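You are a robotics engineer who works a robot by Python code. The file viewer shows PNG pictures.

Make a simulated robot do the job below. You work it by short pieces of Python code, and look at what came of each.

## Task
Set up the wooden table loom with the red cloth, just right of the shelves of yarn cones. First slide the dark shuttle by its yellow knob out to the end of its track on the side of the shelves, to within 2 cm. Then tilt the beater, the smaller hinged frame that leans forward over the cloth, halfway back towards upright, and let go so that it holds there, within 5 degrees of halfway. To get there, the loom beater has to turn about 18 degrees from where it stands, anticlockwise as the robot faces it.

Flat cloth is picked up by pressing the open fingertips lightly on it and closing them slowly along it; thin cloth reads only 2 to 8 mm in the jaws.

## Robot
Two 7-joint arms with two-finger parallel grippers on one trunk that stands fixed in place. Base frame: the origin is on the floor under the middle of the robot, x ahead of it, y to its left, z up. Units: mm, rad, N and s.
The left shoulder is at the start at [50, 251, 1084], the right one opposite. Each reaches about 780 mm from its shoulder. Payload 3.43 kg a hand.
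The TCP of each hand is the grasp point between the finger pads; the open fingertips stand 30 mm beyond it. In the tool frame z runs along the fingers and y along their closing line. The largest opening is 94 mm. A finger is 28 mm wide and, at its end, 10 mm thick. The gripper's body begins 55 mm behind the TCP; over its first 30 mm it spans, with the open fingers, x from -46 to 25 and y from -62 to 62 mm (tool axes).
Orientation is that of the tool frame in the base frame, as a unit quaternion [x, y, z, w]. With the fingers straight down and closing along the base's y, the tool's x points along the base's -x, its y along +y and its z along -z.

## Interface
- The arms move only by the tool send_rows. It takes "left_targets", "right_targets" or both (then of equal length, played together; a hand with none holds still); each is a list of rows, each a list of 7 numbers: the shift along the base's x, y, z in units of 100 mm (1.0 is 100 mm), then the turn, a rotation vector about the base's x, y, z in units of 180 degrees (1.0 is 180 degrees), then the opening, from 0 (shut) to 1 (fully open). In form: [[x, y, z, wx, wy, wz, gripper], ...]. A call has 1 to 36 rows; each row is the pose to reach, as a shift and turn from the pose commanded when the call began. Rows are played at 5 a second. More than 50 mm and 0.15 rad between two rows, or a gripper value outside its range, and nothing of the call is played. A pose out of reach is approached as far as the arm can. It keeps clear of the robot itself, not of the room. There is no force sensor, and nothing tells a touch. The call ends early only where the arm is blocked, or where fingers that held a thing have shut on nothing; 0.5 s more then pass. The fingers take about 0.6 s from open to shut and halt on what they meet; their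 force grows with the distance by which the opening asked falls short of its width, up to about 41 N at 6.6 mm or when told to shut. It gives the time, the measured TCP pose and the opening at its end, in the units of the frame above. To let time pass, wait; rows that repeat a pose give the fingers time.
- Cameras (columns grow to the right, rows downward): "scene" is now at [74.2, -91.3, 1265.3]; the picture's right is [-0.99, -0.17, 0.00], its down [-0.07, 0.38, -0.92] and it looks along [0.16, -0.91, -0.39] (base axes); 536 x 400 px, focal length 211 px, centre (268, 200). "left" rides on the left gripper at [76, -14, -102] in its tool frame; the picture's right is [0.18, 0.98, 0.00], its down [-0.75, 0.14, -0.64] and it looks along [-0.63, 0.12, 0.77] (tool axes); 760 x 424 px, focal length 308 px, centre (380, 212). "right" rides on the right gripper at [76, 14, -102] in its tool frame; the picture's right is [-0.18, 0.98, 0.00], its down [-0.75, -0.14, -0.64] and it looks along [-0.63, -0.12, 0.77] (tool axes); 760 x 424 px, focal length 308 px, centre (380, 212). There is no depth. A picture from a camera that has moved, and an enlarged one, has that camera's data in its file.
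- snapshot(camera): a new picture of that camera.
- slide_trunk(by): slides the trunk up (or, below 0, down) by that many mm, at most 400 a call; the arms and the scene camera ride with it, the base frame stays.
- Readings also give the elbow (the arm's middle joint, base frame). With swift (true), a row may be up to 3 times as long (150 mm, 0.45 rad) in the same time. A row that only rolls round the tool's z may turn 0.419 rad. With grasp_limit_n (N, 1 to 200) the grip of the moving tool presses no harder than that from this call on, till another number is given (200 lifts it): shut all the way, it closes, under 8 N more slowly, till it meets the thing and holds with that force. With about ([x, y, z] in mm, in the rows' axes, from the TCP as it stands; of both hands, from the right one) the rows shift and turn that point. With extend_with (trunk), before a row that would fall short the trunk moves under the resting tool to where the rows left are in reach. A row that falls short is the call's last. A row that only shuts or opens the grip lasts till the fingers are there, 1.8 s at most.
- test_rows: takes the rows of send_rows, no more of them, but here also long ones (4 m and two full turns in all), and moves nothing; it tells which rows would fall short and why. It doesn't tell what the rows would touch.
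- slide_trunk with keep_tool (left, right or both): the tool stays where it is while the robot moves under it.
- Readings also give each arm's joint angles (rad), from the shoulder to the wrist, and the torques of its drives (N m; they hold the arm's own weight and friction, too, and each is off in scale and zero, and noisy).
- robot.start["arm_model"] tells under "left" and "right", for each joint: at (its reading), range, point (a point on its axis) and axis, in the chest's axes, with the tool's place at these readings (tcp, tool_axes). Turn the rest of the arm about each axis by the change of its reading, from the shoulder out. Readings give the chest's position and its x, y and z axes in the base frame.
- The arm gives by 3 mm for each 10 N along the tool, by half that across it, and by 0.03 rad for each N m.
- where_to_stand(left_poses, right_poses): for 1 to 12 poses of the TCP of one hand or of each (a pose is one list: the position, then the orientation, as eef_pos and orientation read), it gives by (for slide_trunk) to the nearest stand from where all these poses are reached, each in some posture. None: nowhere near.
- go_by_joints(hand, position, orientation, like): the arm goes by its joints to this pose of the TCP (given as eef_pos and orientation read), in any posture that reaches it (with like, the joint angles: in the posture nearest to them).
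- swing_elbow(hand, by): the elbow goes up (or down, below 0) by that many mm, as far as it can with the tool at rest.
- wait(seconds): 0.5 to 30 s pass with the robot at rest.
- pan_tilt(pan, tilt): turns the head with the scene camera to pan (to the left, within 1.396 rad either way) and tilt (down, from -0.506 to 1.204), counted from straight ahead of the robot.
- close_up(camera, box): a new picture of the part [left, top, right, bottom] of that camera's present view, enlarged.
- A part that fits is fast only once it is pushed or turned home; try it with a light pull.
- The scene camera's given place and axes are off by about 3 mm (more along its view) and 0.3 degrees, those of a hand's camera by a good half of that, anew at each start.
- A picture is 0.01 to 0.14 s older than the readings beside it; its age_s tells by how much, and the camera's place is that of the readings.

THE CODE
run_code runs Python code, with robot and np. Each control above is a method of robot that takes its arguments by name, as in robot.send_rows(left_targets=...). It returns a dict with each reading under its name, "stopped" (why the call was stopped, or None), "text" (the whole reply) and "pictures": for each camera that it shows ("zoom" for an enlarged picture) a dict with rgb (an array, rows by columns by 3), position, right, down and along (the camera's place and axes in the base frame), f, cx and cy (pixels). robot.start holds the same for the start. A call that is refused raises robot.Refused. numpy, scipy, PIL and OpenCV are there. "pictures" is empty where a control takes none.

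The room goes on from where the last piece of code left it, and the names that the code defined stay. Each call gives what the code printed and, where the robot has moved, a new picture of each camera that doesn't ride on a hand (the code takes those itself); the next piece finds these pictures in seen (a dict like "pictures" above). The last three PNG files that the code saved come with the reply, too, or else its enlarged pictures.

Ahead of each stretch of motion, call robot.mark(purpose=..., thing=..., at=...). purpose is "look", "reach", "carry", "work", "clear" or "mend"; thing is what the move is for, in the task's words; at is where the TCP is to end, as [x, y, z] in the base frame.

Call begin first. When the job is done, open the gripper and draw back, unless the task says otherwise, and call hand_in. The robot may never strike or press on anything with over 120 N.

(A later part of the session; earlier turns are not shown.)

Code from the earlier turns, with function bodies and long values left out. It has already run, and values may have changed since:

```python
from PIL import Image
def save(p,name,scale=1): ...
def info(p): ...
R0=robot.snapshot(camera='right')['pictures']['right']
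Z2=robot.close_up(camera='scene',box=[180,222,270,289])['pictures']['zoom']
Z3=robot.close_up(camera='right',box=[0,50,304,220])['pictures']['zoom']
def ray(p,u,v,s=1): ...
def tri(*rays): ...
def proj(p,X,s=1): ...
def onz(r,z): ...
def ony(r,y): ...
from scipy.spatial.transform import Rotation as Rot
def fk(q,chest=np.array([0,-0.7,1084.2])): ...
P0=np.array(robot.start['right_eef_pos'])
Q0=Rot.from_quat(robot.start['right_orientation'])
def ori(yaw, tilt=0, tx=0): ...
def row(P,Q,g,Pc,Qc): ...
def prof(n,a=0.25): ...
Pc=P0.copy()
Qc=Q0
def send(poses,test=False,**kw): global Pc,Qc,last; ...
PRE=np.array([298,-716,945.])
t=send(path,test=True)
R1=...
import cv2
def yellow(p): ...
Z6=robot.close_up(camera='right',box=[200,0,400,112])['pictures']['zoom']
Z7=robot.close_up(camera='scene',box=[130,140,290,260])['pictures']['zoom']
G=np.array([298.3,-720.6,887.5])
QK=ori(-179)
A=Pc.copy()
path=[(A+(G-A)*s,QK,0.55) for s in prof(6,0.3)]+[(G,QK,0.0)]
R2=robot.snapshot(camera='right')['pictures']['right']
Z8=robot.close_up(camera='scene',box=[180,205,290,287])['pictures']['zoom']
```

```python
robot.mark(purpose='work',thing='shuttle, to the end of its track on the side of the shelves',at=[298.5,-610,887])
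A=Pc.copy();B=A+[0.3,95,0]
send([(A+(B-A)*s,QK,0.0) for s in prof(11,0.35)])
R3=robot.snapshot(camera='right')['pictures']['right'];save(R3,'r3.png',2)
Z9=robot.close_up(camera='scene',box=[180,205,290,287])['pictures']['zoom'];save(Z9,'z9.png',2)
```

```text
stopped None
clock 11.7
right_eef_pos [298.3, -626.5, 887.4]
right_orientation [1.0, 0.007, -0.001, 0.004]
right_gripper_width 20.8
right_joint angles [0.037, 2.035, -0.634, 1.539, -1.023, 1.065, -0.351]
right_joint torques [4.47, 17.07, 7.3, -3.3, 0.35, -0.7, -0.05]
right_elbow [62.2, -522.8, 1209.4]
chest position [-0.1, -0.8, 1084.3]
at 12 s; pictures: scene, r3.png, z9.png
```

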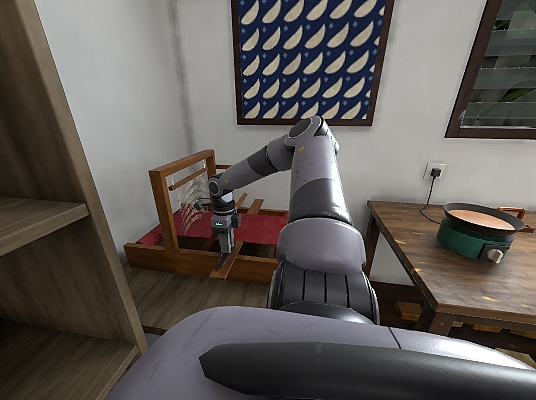

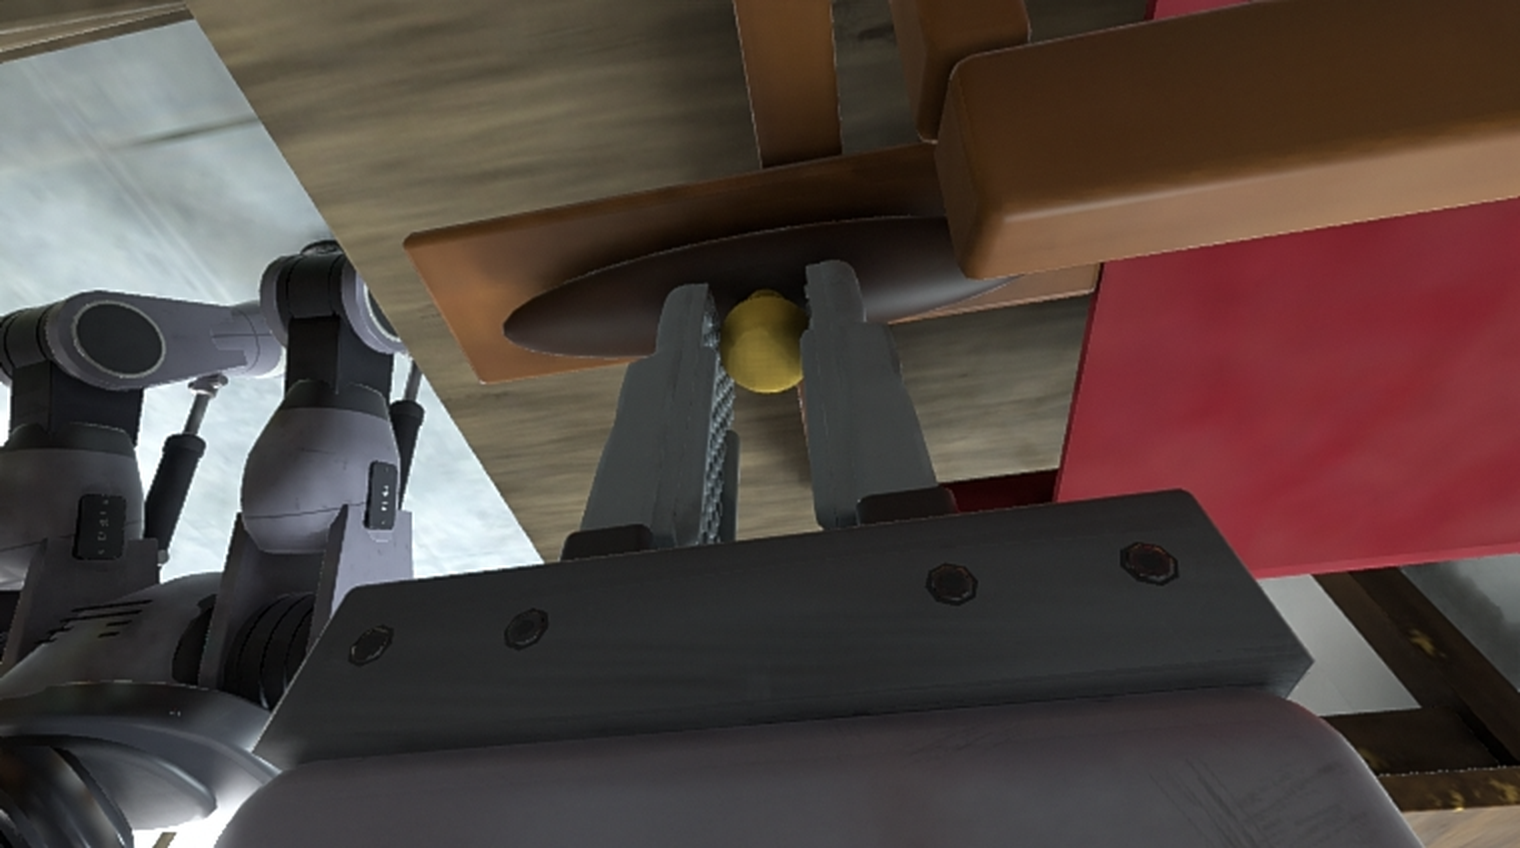

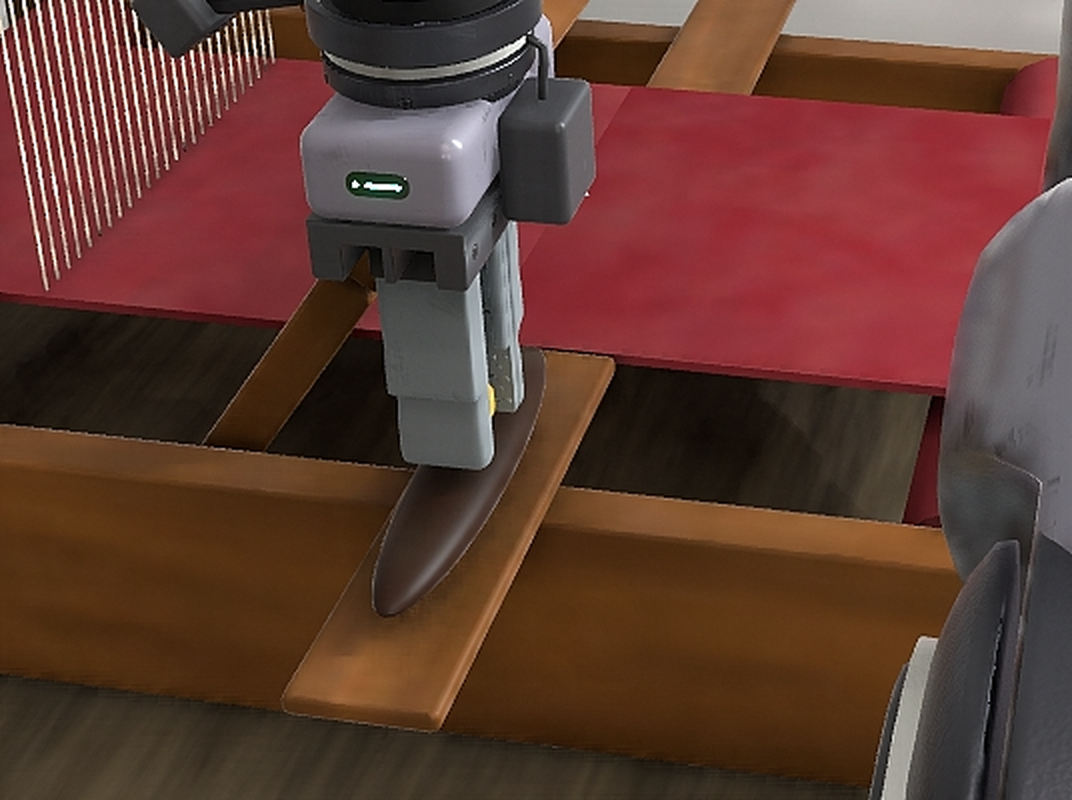

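```python
print('tip',onz(ray(R3,503,330,2),843),'end',onz(ray(R3,403,240,2),828),onz(ray(R3,480,384,2),828))
A=Pc.copy();B=A+[0,10,0]
send([(A+(B-A)*s,QK,0.0) for s in (0.35,0.7,1.0)])
R4=robot.snapshot(camera='right')['pictures']['right'];save(R4,'r4.png',2)
```

```text
tip [ 299.5 -556.   843. ] end [ 323.1 -533.1  828. ] [ 274.2 -531.5  828. ]
stopped None
clock 12.5
right_eef_pos [296.7, -620.2, 887.0]
right_orientation [1.0, 0.007, -0.002, 0.005]
right_gripper_width 20.8
right_joint angles [0.038, 2.049, -0.635, 1.573, -1.028, 1.052, -0.325]
right_joint torques [4.37, 14.35, 9.31, 0.84, 1.49, -0.25, 0.04]
right_elbow [61.2, -520.1, 1208.7]
chest position [0.4, -2.3, 1084.7]
at 12 s; pictures: scene, r4.png
```

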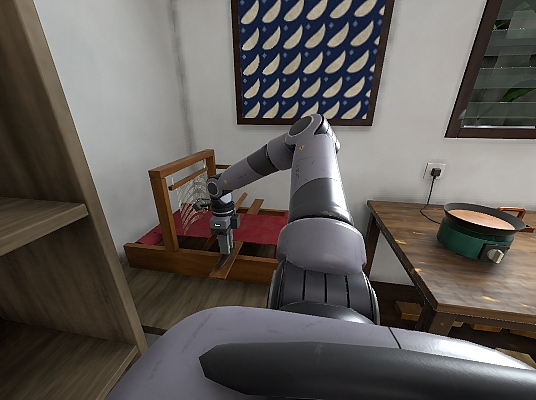

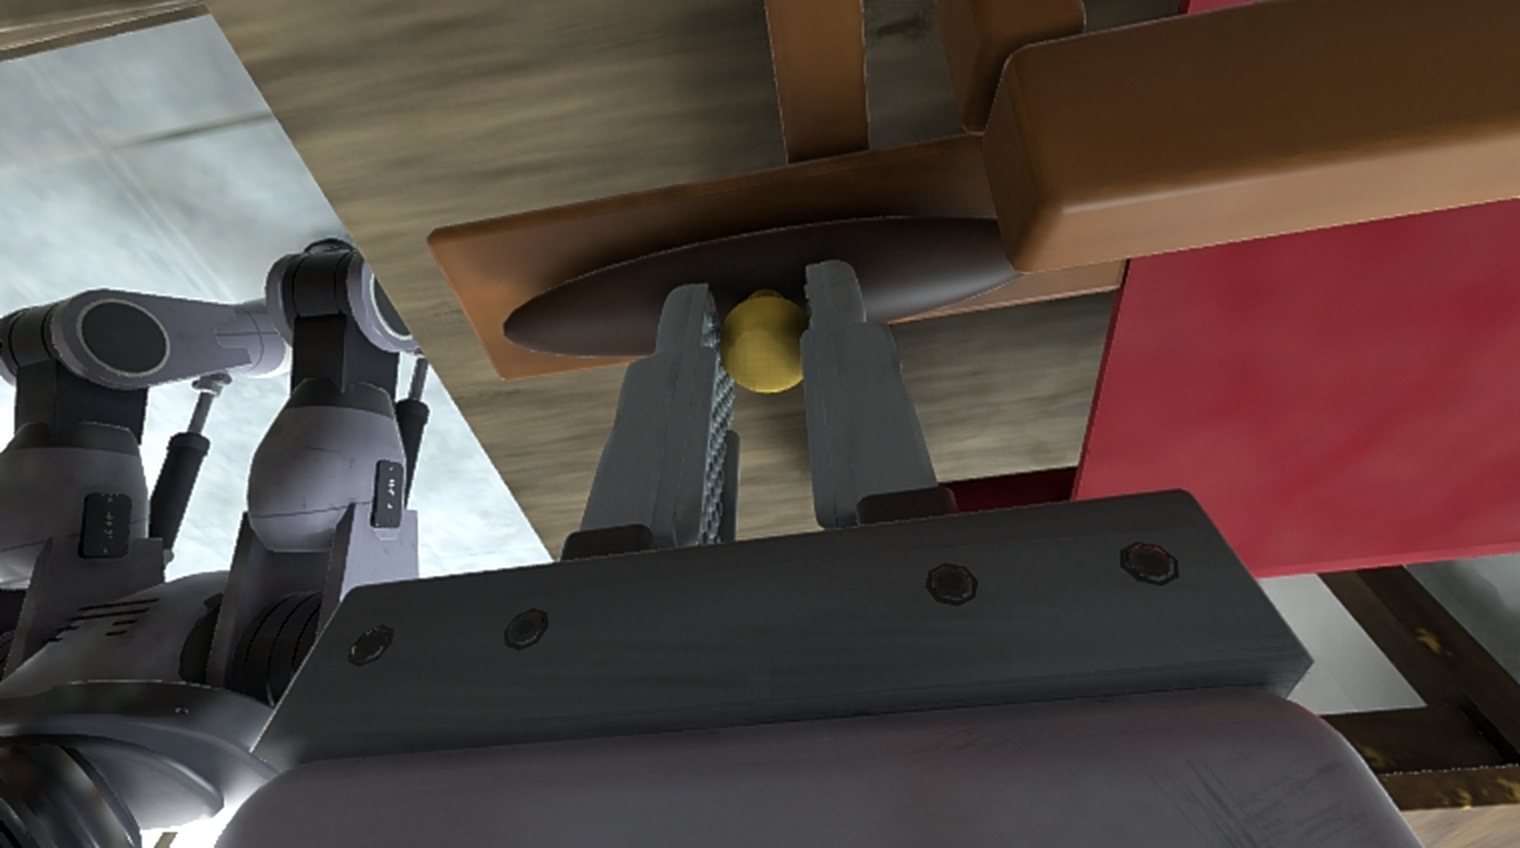

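```python
def jac(q):
    p,R,_=fk(q);J=np.zeros((6,7))
    for i in range(7):
        d=np.array(q,float);d[i]+=1e-5;p2,R2_,_=fk(d)
        J[:3,i]=(p2-p)/1e-5/1000;J[3:,i]=Rot.from_matrix(R2_@np.linalg.inv(R)).as_rotvec()/1e-5
    return J
q=last['right_joint angles'];dt=np.array(last['right_joint torques'])-np.array([4.47, 17.07, 7.3, -3.3, 0.35, -0.7, -0.05])
print('wrench change',np.round(np.linalg.lstsq(jac(q).T,dt,rcond=None)[0],2))
print('tip',onz(ray(R4,503,330,2),843),'end',onz(ray(R4,427,236,2),828),onz(ray(R4,500,380,2),828),'inner end',onz(ray(R4,1120,287,2),828))
```

```text
wrench change [ 6.03 11.57 -2.07 -0.63  0.97 -0.  ]
tip [ 300.3 -550.2  843. ] end [ 323.9 -534.4  828. ] [ 275.3 -532.8  828. ] inner end [ 274.1 -724.1  828. ]
at 12 s; pictures: none, as the robot has not moved
```

```python
from scipy.interpolate import PchipInterpolator
from scipy.spatial.transform import Slerp
BAR=np.array([341.4,-715,899.8]);TH0=35.0
QB=ori(-90,TH0);zb=QB.apply([0,0,1]);GB=BAR-10*zb
print(zb,QB.apply([1,0,0]),GB)
S=np.array([298.3,-619,887.5])
kt=[0,4,10,16,22]
kp=np.array([S,S+[0,0,36],[299,-660,960],GB-50*zb+[0,3,0],GB])
sp=PchipInterpolator([-1]+kt+[23],np.vstack([kp[0],kp,kp[-1]]))
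sl=Slerp([0,1],Rot.concatenate([QK,QB]))
rs=np.concatenate([np.zeros(2),prof(15,0.2),np.ones(5)])
pathB=[(S,QK,0.55)]+[(sp(i+1),sl(min(1,rs[i])),0.55) for i in range(22)]
def fingerpts(w):
    L=[]
    for sg in (-1,1):
        for z in np.linspace(-55,30,18):
            for x in (-15,0,15):
                for t in (0,10 if z>8 else 17): L.append([x,sg*(w/2+t),z])
    return np.array(L)
def dbar(X,th=TH0,C=BAR):
    u=np.array([-np.sin(np.radians(th)),0,np.cos(np.radians(th))]);n=np.array([u[2],0,-u[0]])
    d=X-C;a=np.maximum(np.abs(d@n)-10,0);b=np.maximum(d@u-12,0);c=np.maximum(X[:,1]+661,0)
    return np.sqrt(a*a+b*b+c*c).min()
def dknob(X):
    r=np.maximum(np.hypot(X[:,0]-298.5,X[:,1]+620.5)-11,0);h=np.maximum(X[:,2]-875,0);return np.hypot(r,h).min()
for P,Q,g in pathB:
    X=P+Q.apply(fingerpts(52));print(np.round(P),round(dbar(X),1),round(dknob(X),1),round(X[:,2].min()))
print(send(pathB,test=True))
H=BAR+150*zb
def arc(d,H=H): 
    R=Rot.from_euler('y',d,degrees=True);return H+R.apply(GB-H),R*QB
print(H,arc(18)[0],arc(18)[1].apply([0,0,1]))
print(send(pathB+[(*arc(d),0) for d in (6,12,18,22)]+[(arc(18)[0]-90*arc(18)[1].apply([0,0,1]),arc(18)[1],0.6)],test=True))
```

```text
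[ 5.73576436e-01  5.55111512e-17 -8.19152044e-01] [-1.59594560e-16  1.00000000e+00 -5.55111512e-17] [ 335.66423564 -715.          907.99152044]
[ 298. -619.  888.] 12.4 13.5 858
[ 298. -619.  892.] 12.5 13.5 862
[ 298. -619.  902.] 12.5 13.5 872
[ 298. -619.  914.] 12.5 16.3 883
[ 298. -619.  924.] 11.5 23.7 892
[ 298. -621.  931.] 7.6 27.7 898
[ 298. -626.  940.] 9.2 32.4 904
[ 298. -634.  947.] 14.2 37.7 910
[ 299. -643.  954.] 20.0 41.9 915
[ 299. -652.  958.] 24.8 45.2 918
[ 299. -660.  960.] 27.6 47.0 918
[ 299. -669.  960.] 28.6 46.3 917
[ 300. -680.  958.] 28.6 48.6 915
[ 302. -691.  957.] 27.9 54.2 912
[ 303. -701.  954.] 26.6 61.6 909
[ 305. -709.  952.] 25.3 68.2 907
[ 307. -712.  949.] 23.7 71.2 904
[ 311. -713.  944.] 19.9 70.5 899
[ 316. -714.  936.] 16.1 69.1 891
[ 323. -714.  926.] 16.0 68.9 881
[ 329. -715.  917.] 16.0 69.3 872
[ 334. -715.  911.] 16.0 68.8 865
[ 336. -715.  908.] 16.0 68.8 863
every row is in reach
[ 427.43646545 -715.          776.92719336] [ 380.6569927  -715.          929.93595431] [ 2.92371705e-01  2.77555756e-17 -9.56304756e-01]
every row is in reach
at 12 s; pictures: scene
```

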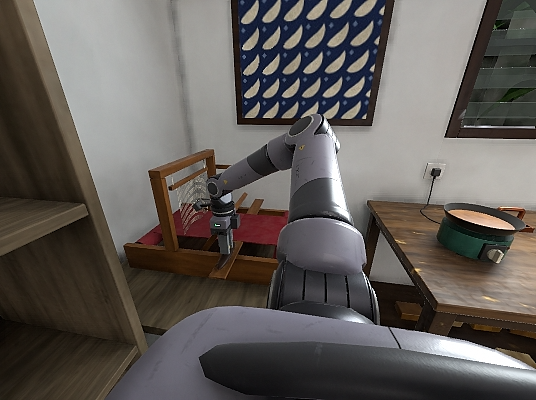

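```python
kt=[0,4,9,14,20]
kp=np.array([S,S+[-2,0,48],[296,-655,966],GB-52*zb+[0,4,0],GB])
sp=PchipInterpolator([-1]+kt+[21],np.vstack([kp[0],kp,kp[-1]]))
rs=np.concatenate([np.zeros(2),prof(14,0.16),np.ones(4)])
pathB=[(sp(i+1),sl(min(1,rs[i])),0.55) for i in range(20)]
cl=[(dbar(P+Q.apply(fingerpts(52))),dknob(P+Q.apply(fingerpts(52)))) for P,Q,g in pathB]
st=max((pathB[i+1][1]*pathB[i][1].inv()).magnitude() for i in range(19))
t=send(pathB,test=True);print(np.min(cl,0),st,t)
if np.min(cl)>11 and st<0.149 and 'every' in t:
    robot.mark(purpose='clear',thing='yellow knob of the shuttle',at=S.tolist())
    send([(S,QK,0.55),(S,QK,0.55)])
    if last['right_gripper_width']>40:
        robot.mark(purpose='reach',thing='top bar of the beater',at=np.round(GB).tolist())
        send(pathB)
        R5=robot.snapshot(camera='right')['pictures']['right'];save(R5,'r5.png',2)
        Z10=robot.close_up(camera='scene',box=[180,215,270,282])['pictures']['zoom'];save(Z10,'z10.png',2)
```

```text
[12.35248319 13.49606962] 0.13991626199694093 every row is in reach
stopped None
clock 13.4
right_eef_pos [298.5, -618.4, 887.8]
right_orientation [1.0, 0.007, 0.002, 0.0]
right_gripper_width 51.8
right_joint angles [0.045, 2.044, -0.637, 1.567, -1.018, 1.054, -0.333]
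right_joint torques [3.97, 16.64, 6.06, -3.8, 0.02, 0.03, -0.02]
right_elbow [59.7, -522.6, 1209.7]
chest position [0.0, -0.6, 1083.5]
stopped None
clock 17.8
right_eef_pos [337.0, -714.6, 907.3]
right_orientation [0.676, 0.672, 0.214, 0.213]
right_gripper_width 51.8
right_joint angles [0.948, 1.843, -1.269, 1.26, -0.887, 0.853, -2.363]
right_joint torques [2.02, 11.8, 8.21, -1.84, 0.23, -0.71, 0.1]
right_elbow [4.2, -544.3, 1126.3]
chest position [0.1, -0.8, 1083.5]
at 18 s; pictures: scene, r5.png, z10.png
```

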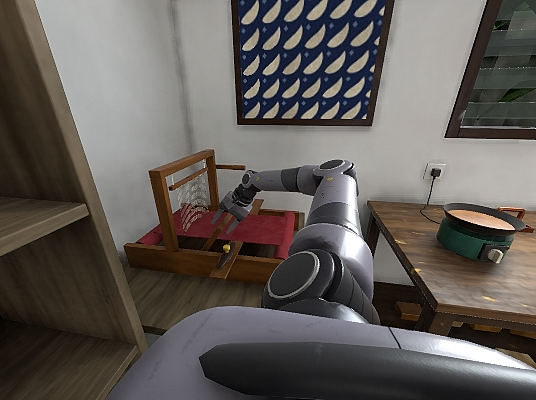

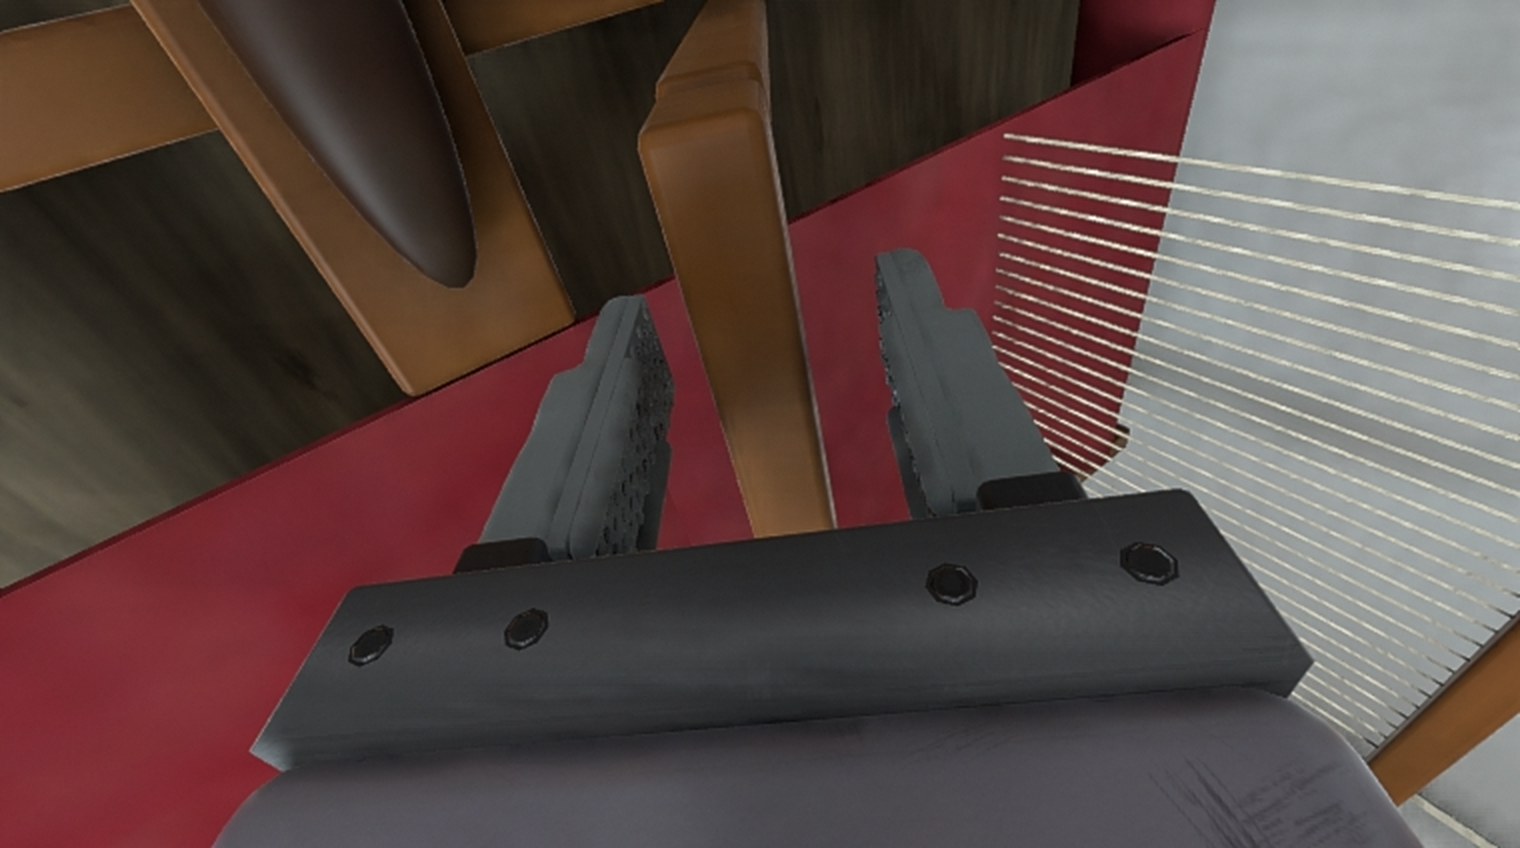

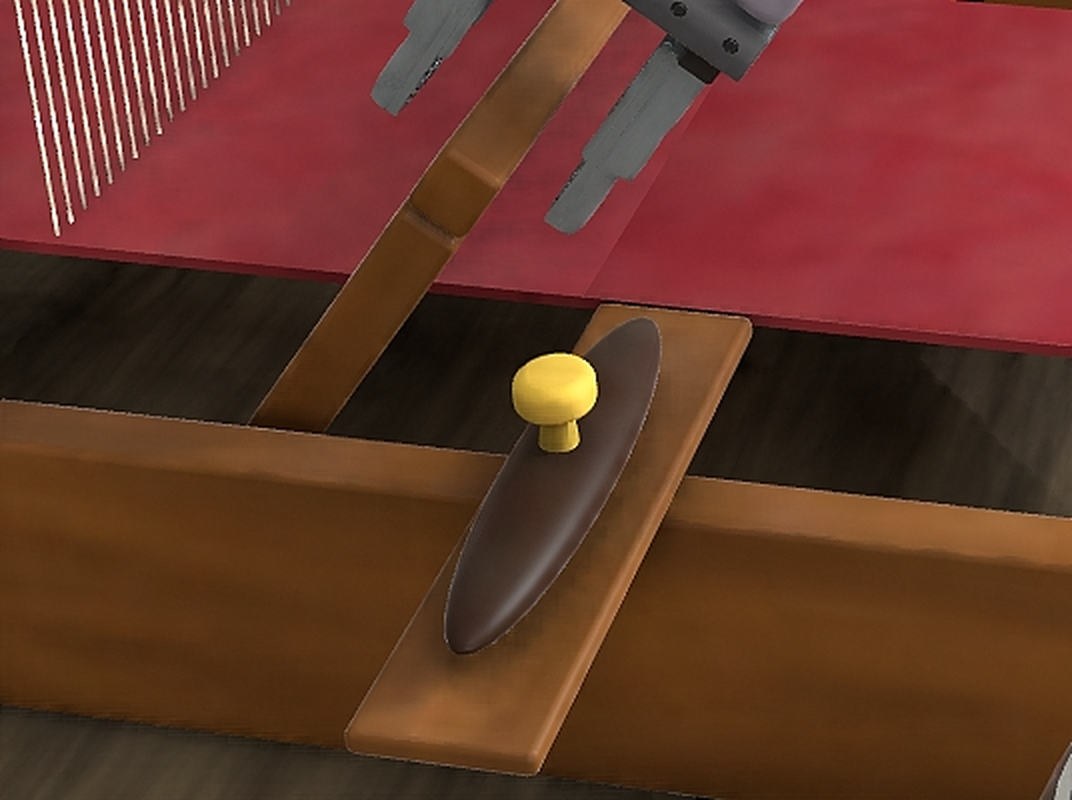

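```python
print('rail bottom',ony(ray(Z10,0,703,2),-628),ony(ray(Z10,700,793,2),-628))
print('knob',onz(ray(Z10,555,388,2),868))
Z11=robot.close_up(camera='right',box=[280,0,480,112])['pictures']['zoom'];save(Z11,'z11.png',2)
# far leg as seen in the first hand picture
im=Image.fromarray(R0['rgb']).crop((0,160,160,270)).resize((1280,880),Image.LANCZOS)
from PIL import ImageDraw
d=ImageDraw.Draw(im)
for L in (0,50,100,125,150,175):
    X=BAR+L*zb;X[1]=-975;u=(proj(R0,X)-[0,160])*8;d.ellipse([u[0]-4,u[1]-4,u[0]+4,u[1]+4],fill='cyan');d.text((u[0],u[1]+6),str(L),fill='cyan')
im.save('far.png')
```

```text
rail bottom [ 489.1 -628.   725.9] [ 269.  -628.   726.6]
knob [ 299.1 -620.9  868. ]
at 18 s; pictures: z11.png, far.png
```

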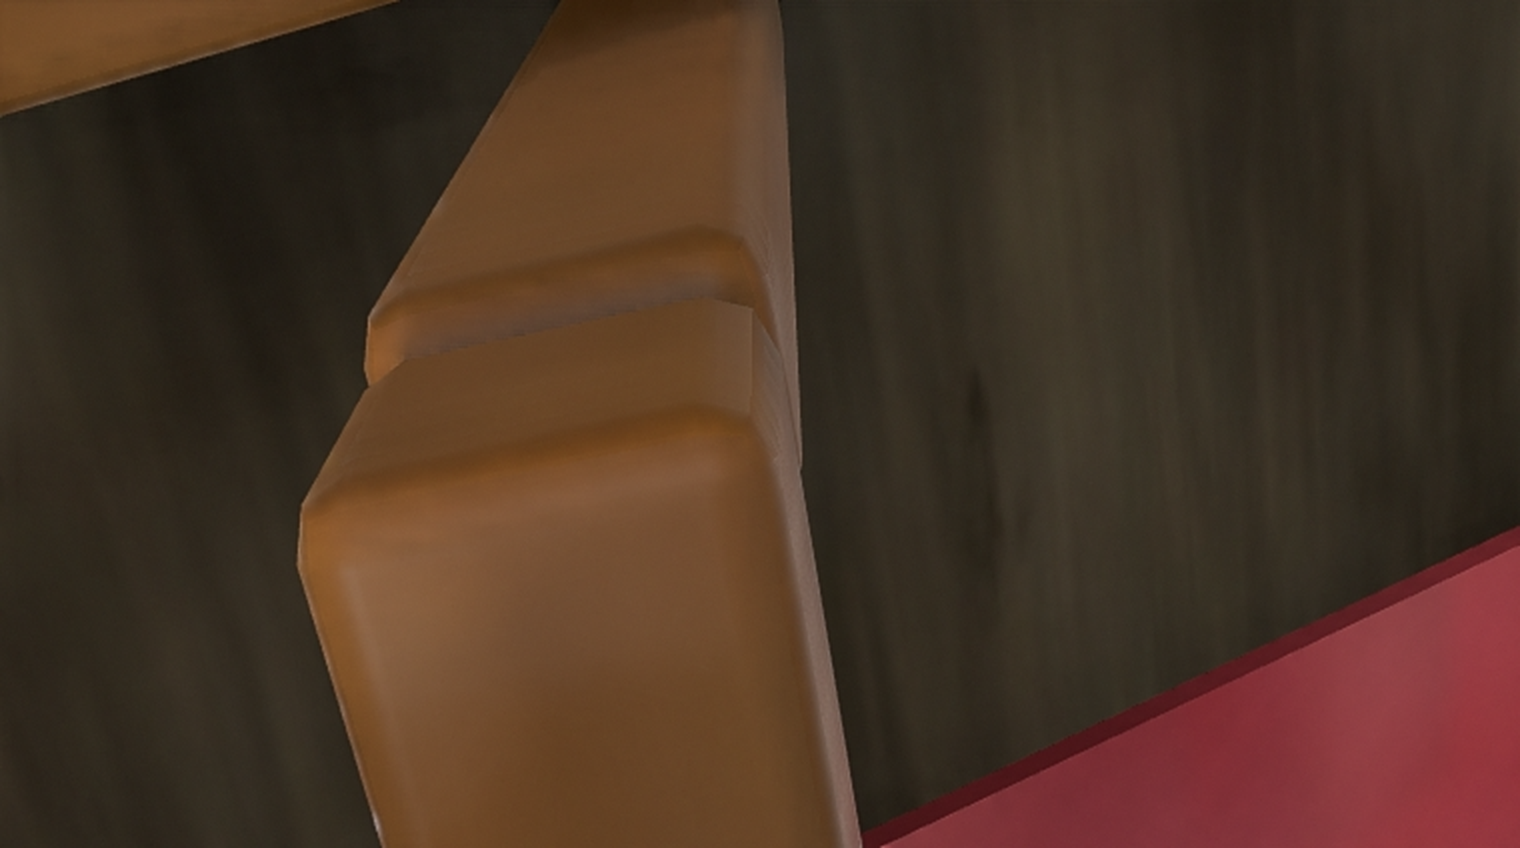

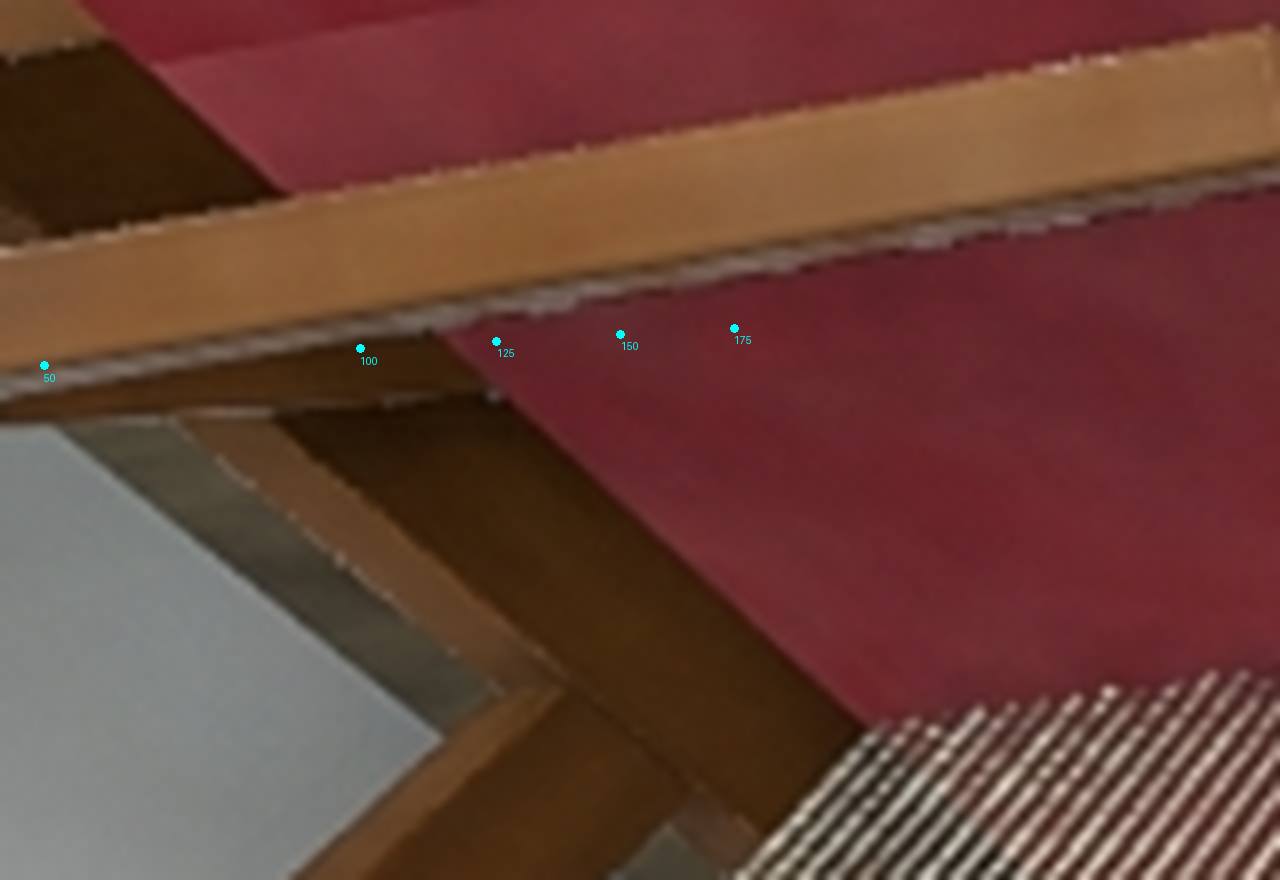

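```python
H=BAR+172*zb
robot.mark(purpose='work',thing='beater, halfway back towards upright',at=np.round(arc(17.7,H)[0]).tolist())
send([(GB,QB,0.0)],grasp_limit_n=15)
if 14<last['right_gripper_width']<26:
    send([(*arc(13.5*s,H),0.0) for s in prof(8,0.3)])
R6=robot.snapshot(camera='right')['pictures']['right'];save(R6,'r6.png',2)
Z12=robot.close_up(camera='scene',box=[180,215,270,282])['pictures']['zoom'];save(Z12,'z12.png',2)
```

```text
stopped None
clock 20.6
right_eef_pos [335.3, -715.4, 906.7]
right_orientation [0.676, 0.673, 0.213, 0.212]
right_gripper_width 24.5
right_joint angles [0.946, 1.843, -1.267, 1.26, -0.888, 0.855, -2.363]
right_joint torques [2.74, 11.71, 9.75, -2.53, 0.45, -0.99, 0.07]
right_elbow [2.3, -542.9, 1125.3]
chest position [0.1, -0.9, 1083.5]
stopped None
clock 22.5
right_eef_pos [373.1, -714.8, 928.9]
right_orientation [0.694, 0.695, 0.132, 0.132]
right_gripper_width 24.5
right_joint angles [0.92, 1.58, -0.85, 1.033, -1.401, 1.314, -2.136]
right_joint torques [5.16, 12.0, 9.36, -0.01, 0.36, -0.99, -0.02]
right_elbow [67.5, -548.4, 1086.0]
chest position [0.1, -1.0, 1083.5]
at 23 s; pictures: scene, r6.png, z12.png
```

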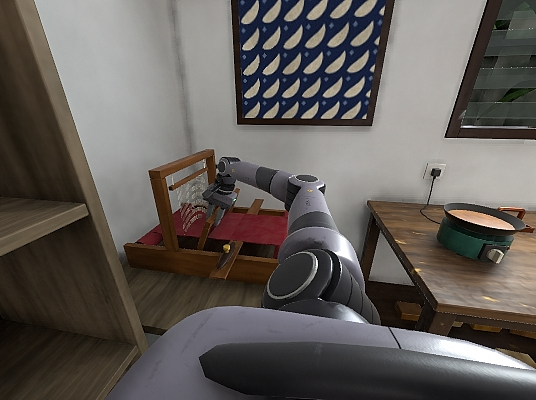

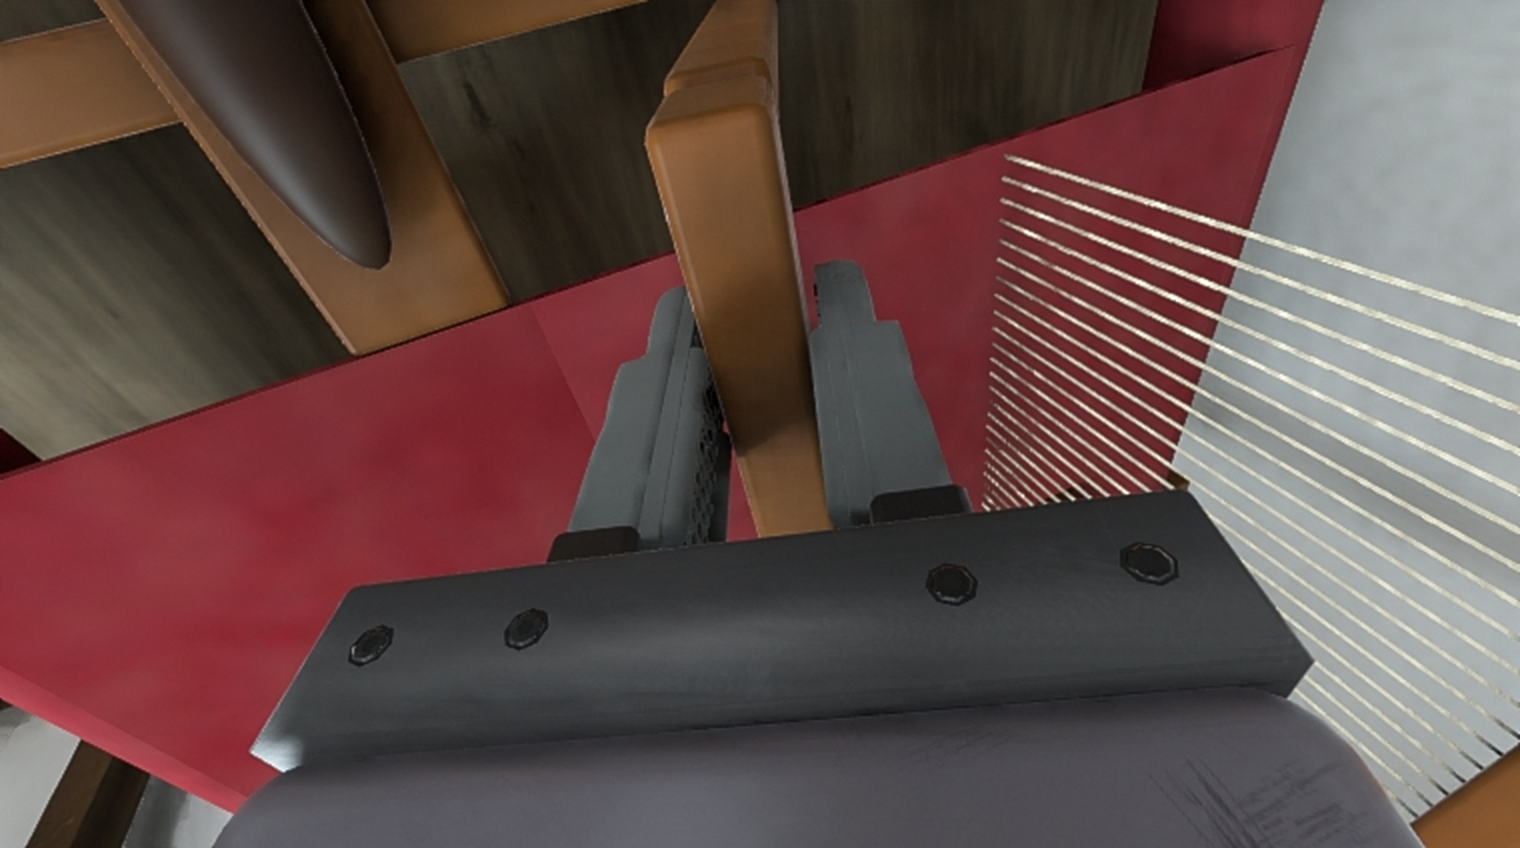

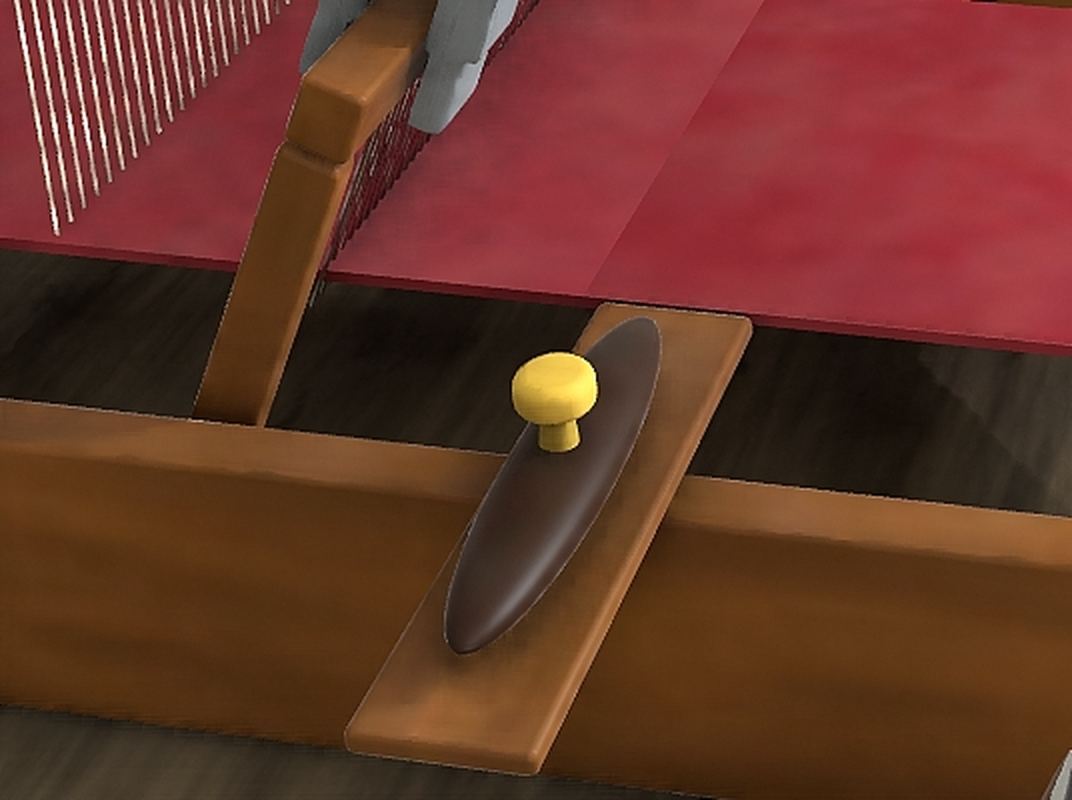

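```python
def leg(p,a,b):
    # refine the left edge of the near leg between two rough picture points (2x coordinates)
    im=p['rgb'].astype(float);f=im[...,1]-im[...,2]+0.0
    f2=im[...,0]
    pts=[]
    for v in range(int(a[1]/2)+2,int(b[1]/2)-2):
        u0=(a[0]+(b[0]-a[0])*(2*v-a[1])/(b[1]-a[1]))/2;i=int(round(u0))
        seg=im[v,i-5:i+6];g=np.linalg.norm(np.diff(seg,axis=0),axis=1)*(np.diff(seg[:,1])>0)
        k=np.argmax(g);pts.append((i-5+k+1,v+0.5))
    X=np.array([(lambda o,d:o+d*(-662-o[1])/d[1])(*ray(p,u,v)) for u,v in pts])
    c=np.polyfit(X[:,2],X[:,0],1);r=X[:,0]-np.polyval(c,X[:,2]);m=np.abs(r)<2*r.std();c=np.polyfit(X[m,2],X[m,0],1)
    return np.degrees(np.arctan(-c[0])),c,r[m].std()
a00=leg(Z2,(403,127),(252,338));a0=leg(Z10,(400,212),(250,422));a1=leg(Z12,(278,152),(192,416))
print(a00,a0,a1,sep='\n')
zh=(a1[1][1]-a0[1][1])/(a0[1][0]-a1[1][0]);print('edge lines meet',np.polyval(a0[1],zh),zh)
c0=ony(ray(Z10,498,187,2),-662);c1=ony(ray(Z12,364,102,2),-662);print(c0,c1,np.linalg.norm(c1-c0))
```

```text
(np.float64(35.020733276677014), array([-7.00746957e-01,  9.83943724e+02]), np.float64(0.17182617157638982))
(np.float64(35.069643459544245), array([-7.02020542e-01,  9.85003084e+02]), np.float64(0.17797053326947085))
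(np.float64(22.477779750928594), array([-4.13759280e-01,  7.68753518e+02]), np.float64(0.21522309475466256))
edge lines meet 458.3570941090521 750.1860103909395
[ 328.  -662.   902.6] [ 364.8 -662.   925.9] 43.55605583612913
at 23 s; pictures: none, as the robot has not moved
```

```python
H2=np.array([448.7,-715,745.]);A=Pc.copy()
send([(H2+Rot.from_euler('y',5.05*s,degrees=True).apply(A-H2),ori(-90,21.5-4.2*s),0.0) for s in prof(5,0.3)])
Z13=robot.close_up(camera='scene',box=[180,215,270,282])['pictures']['zoom'];save(Z13,'z13.png',2)
def legat(p,th):
    u=np.array([-np.sin(np.radians(th)),0,np.cos(np.radians(th))]);n=np.array([u[2],0,-u[0]]);h=H2*[1,0,1]+[0,-662,0]
    return leg(p,proj(p,h+11*n+168*u,2),proj(p,h+11*n+76*u,2))
print(legat(Z12,22.5),legat(Z13,17.5))
```

```text
stopped None
clock 23.8
right_eef_pos [389.5, -715.7, 934.2]
right_orientation [0.699, 0.699, 0.107, 0.105]
right_gripper_width 24.5
right_joint angles [1.059, 1.428, -0.775, 0.901, -1.644, 1.499, -2.14]
right_joint torques [5.8, 8.99, 8.13, 3.09, 0.56, -1.09, 0.11]
right_elbow [106.8, -543.7, 1068.1]
chest position [0.1, -1.1, 1083.5]
(np.float64(22.441522895809243), array([-4.13018339e-01,  7.68103193e+02]), np.float64(0.21737326372944138)) (np.float64(17.41909096327947), array([-3.13746965e-01,  6.93672251e+02]), np.float64(0.32622594263972415))
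at 24 s; pictures: scene, z13.png
```

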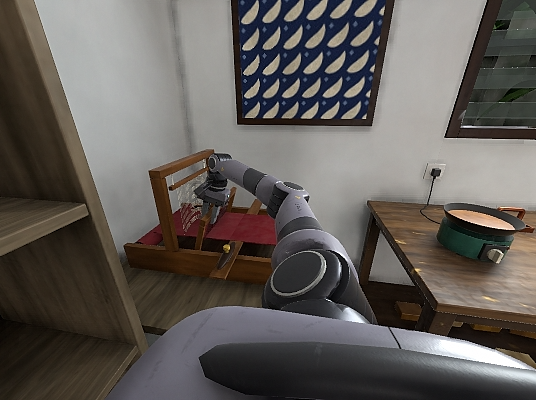

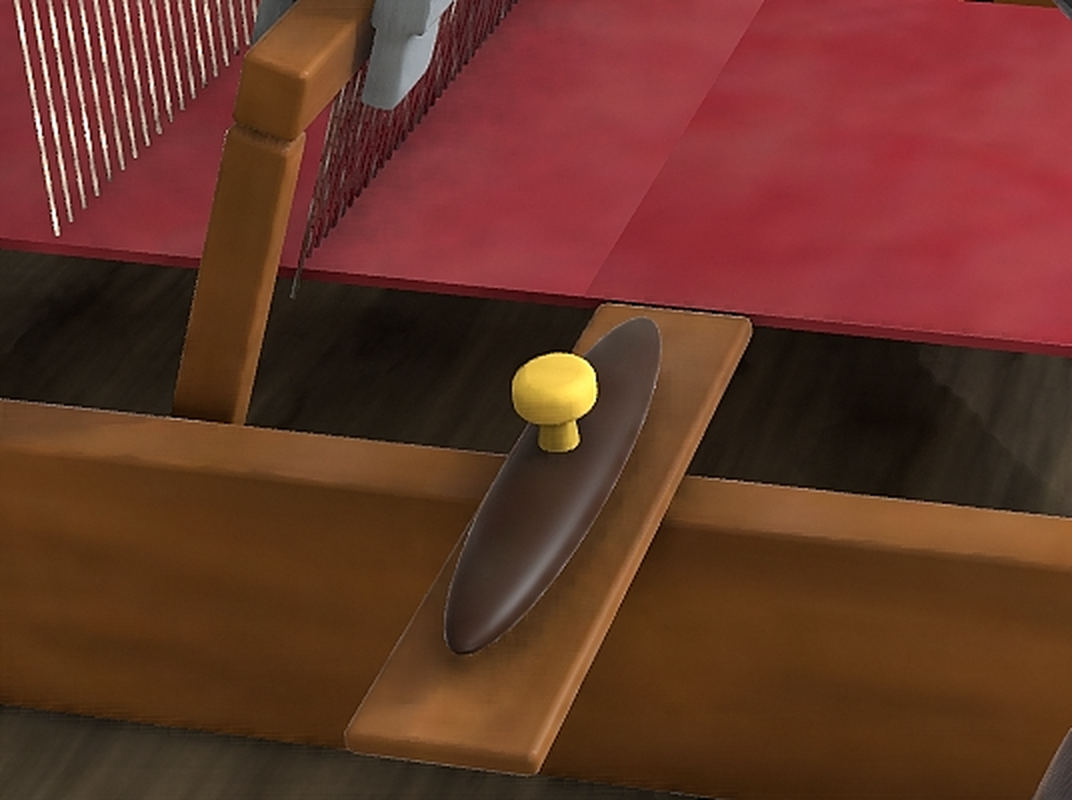

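```python
A=Pc.copy();Q=Qc;zt=Q.apply([0,0,1]);E=np.array([315,-650,1060.])
kp=np.array([A,A-58*zt,E]);sp=PchipInterpolator([-1,0,4,9,10],np.vstack([kp[0],kp,kp[-1]]))
out=[(sp(i+1),Q,0.6) for i in range(9)]
t=send(out,test=True);print(t)
if 'every' in t:
    robot.mark(purpose='clear',thing='beater',at=E.tolist())
    send([(A,Q,0.6)])
    if last['right_gripper_width']>45: send(out)
Z14=robot.close_up(camera='scene',box=[180,215,270,282])['pictures']['zoom'];save(Z14,'z14.png',2)
print(legat(Z14,17.5))
import time;time.sleep(2.4)
r=robot.close_up(camera='scene',box=[180,215,270,282]);Z15=r['pictures']['zoom'];print(r.get('clock'),legat(Z15,17.5))
print(yellow(Z10),yellow(Z15))
Z16=robot.close_up(camera='scene',box=[110,140,310,290])['pictures']['zoom'];save(Z16,'z16.png',2)
```

```text
every row is in reach
stopped None
clock 25.2
right_eef_pos [389.7, -715.7, 934.1]
right_orientation [0.699, 0.699, 0.107, 0.106]
right_gripper_width 56.2
right_joint angles [1.059, 1.426, -0.775, 0.897, -1.644, 1.499, -2.142]
right_joint torques [4.76, 9.41, 6.38, 1.6, 0.22, -0.45, 0.07]
right_elbow [106.8, -543.7, 1068.1]
chest position [0.0, -0.7, 1083.5]
stopped None
clock 27.5
right_eef_pos [314.7, -648.1, 1059.0]
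right_orientation [0.7, 0.699, 0.107, 0.106]
right_gripper_width 56.2
right_joint angles [1.166, 1.745, -0.719, 1.391, -1.485, 1.742, -1.868]
right_joint torques [2.85, 6.17, 8.11, -0.14, 0.17, -0.27, -0.01]
right_elbow [19.6, -545.4, 1114.5]
chest position [0.1, -0.7, 1083.5]
(np.float64(17.175843749357536), array([-3.09089764e-01,  6.90058286e+02]), np.float64(0.2725212284497312))
None (np.float64(17.25213984663926), array([-3.10549202e-01,  6.91287573e+02]), np.float64(0.28732184378819986))
(array([ 256,  176,   43,   49, 1356], dtype=int32), array([277.34660767, 197.04941003])) (array([ 256,  176,   43,   49, 1340], dtype=int32), array([277.46716418, 196.99179104]))
at 27 s; pictures: scene, z14.png, z16.png
```

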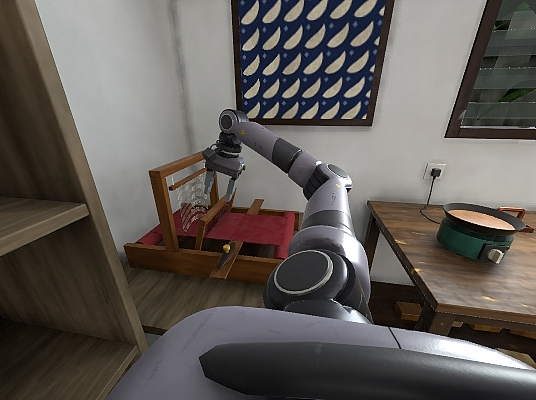

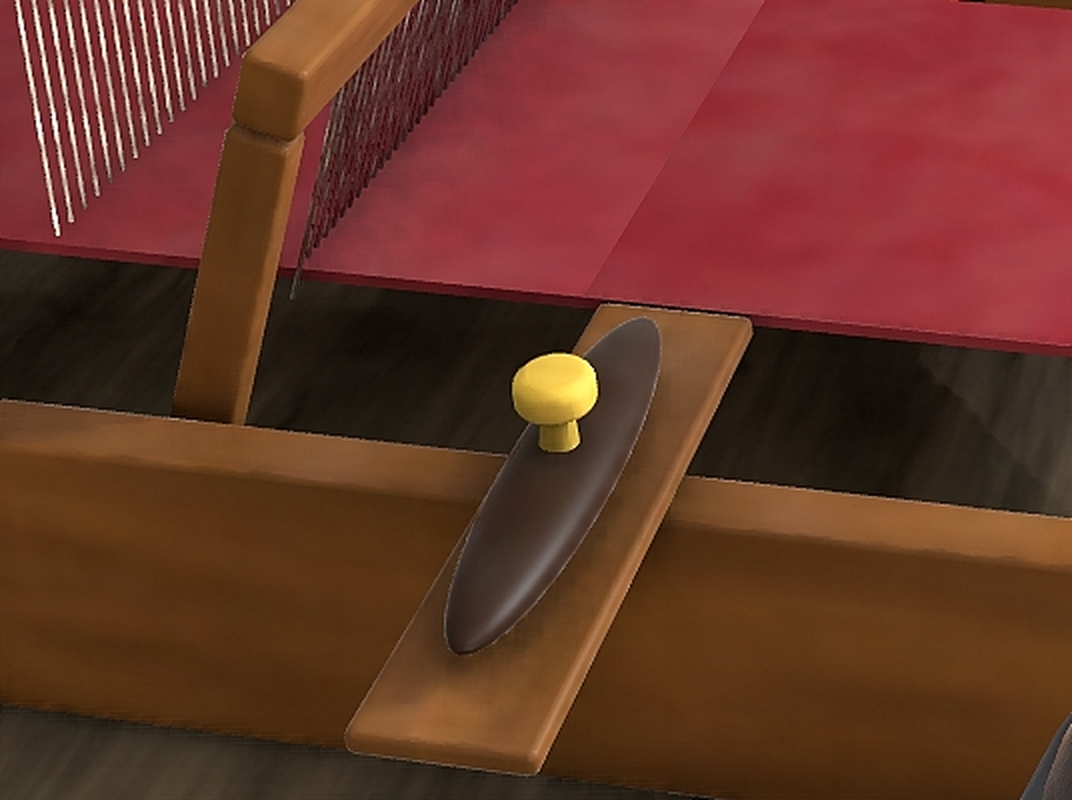

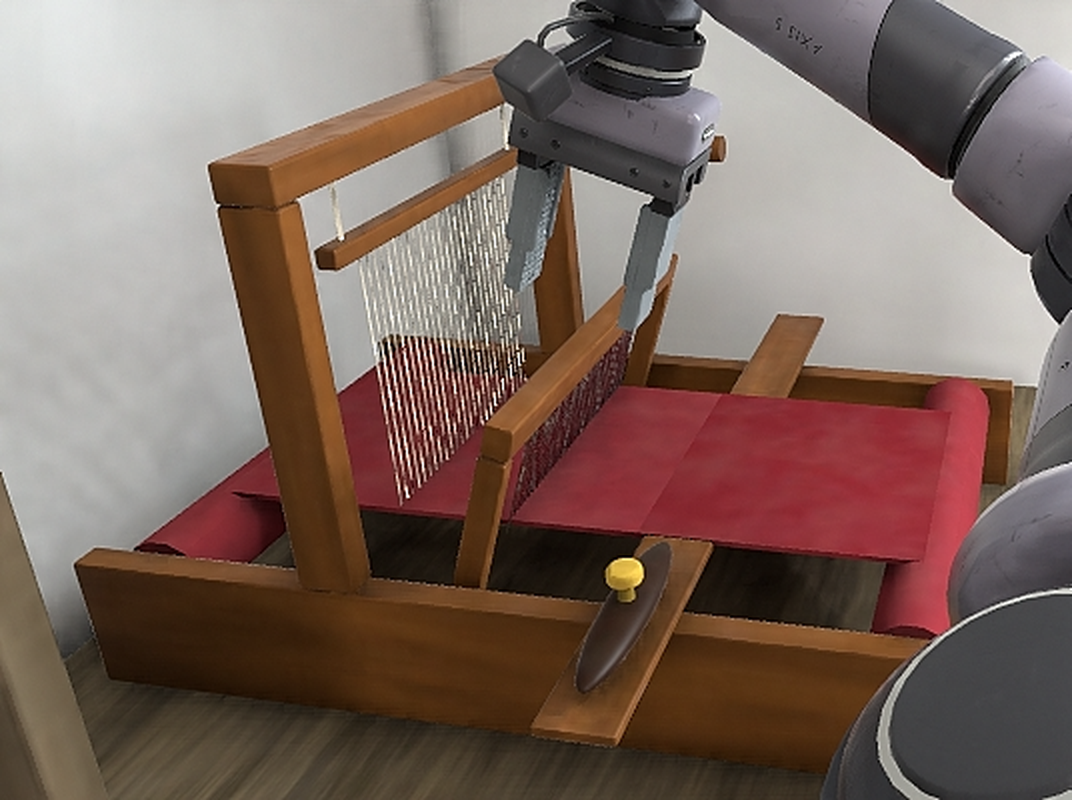

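Request:
hand_in()

```text
Handed in.
```

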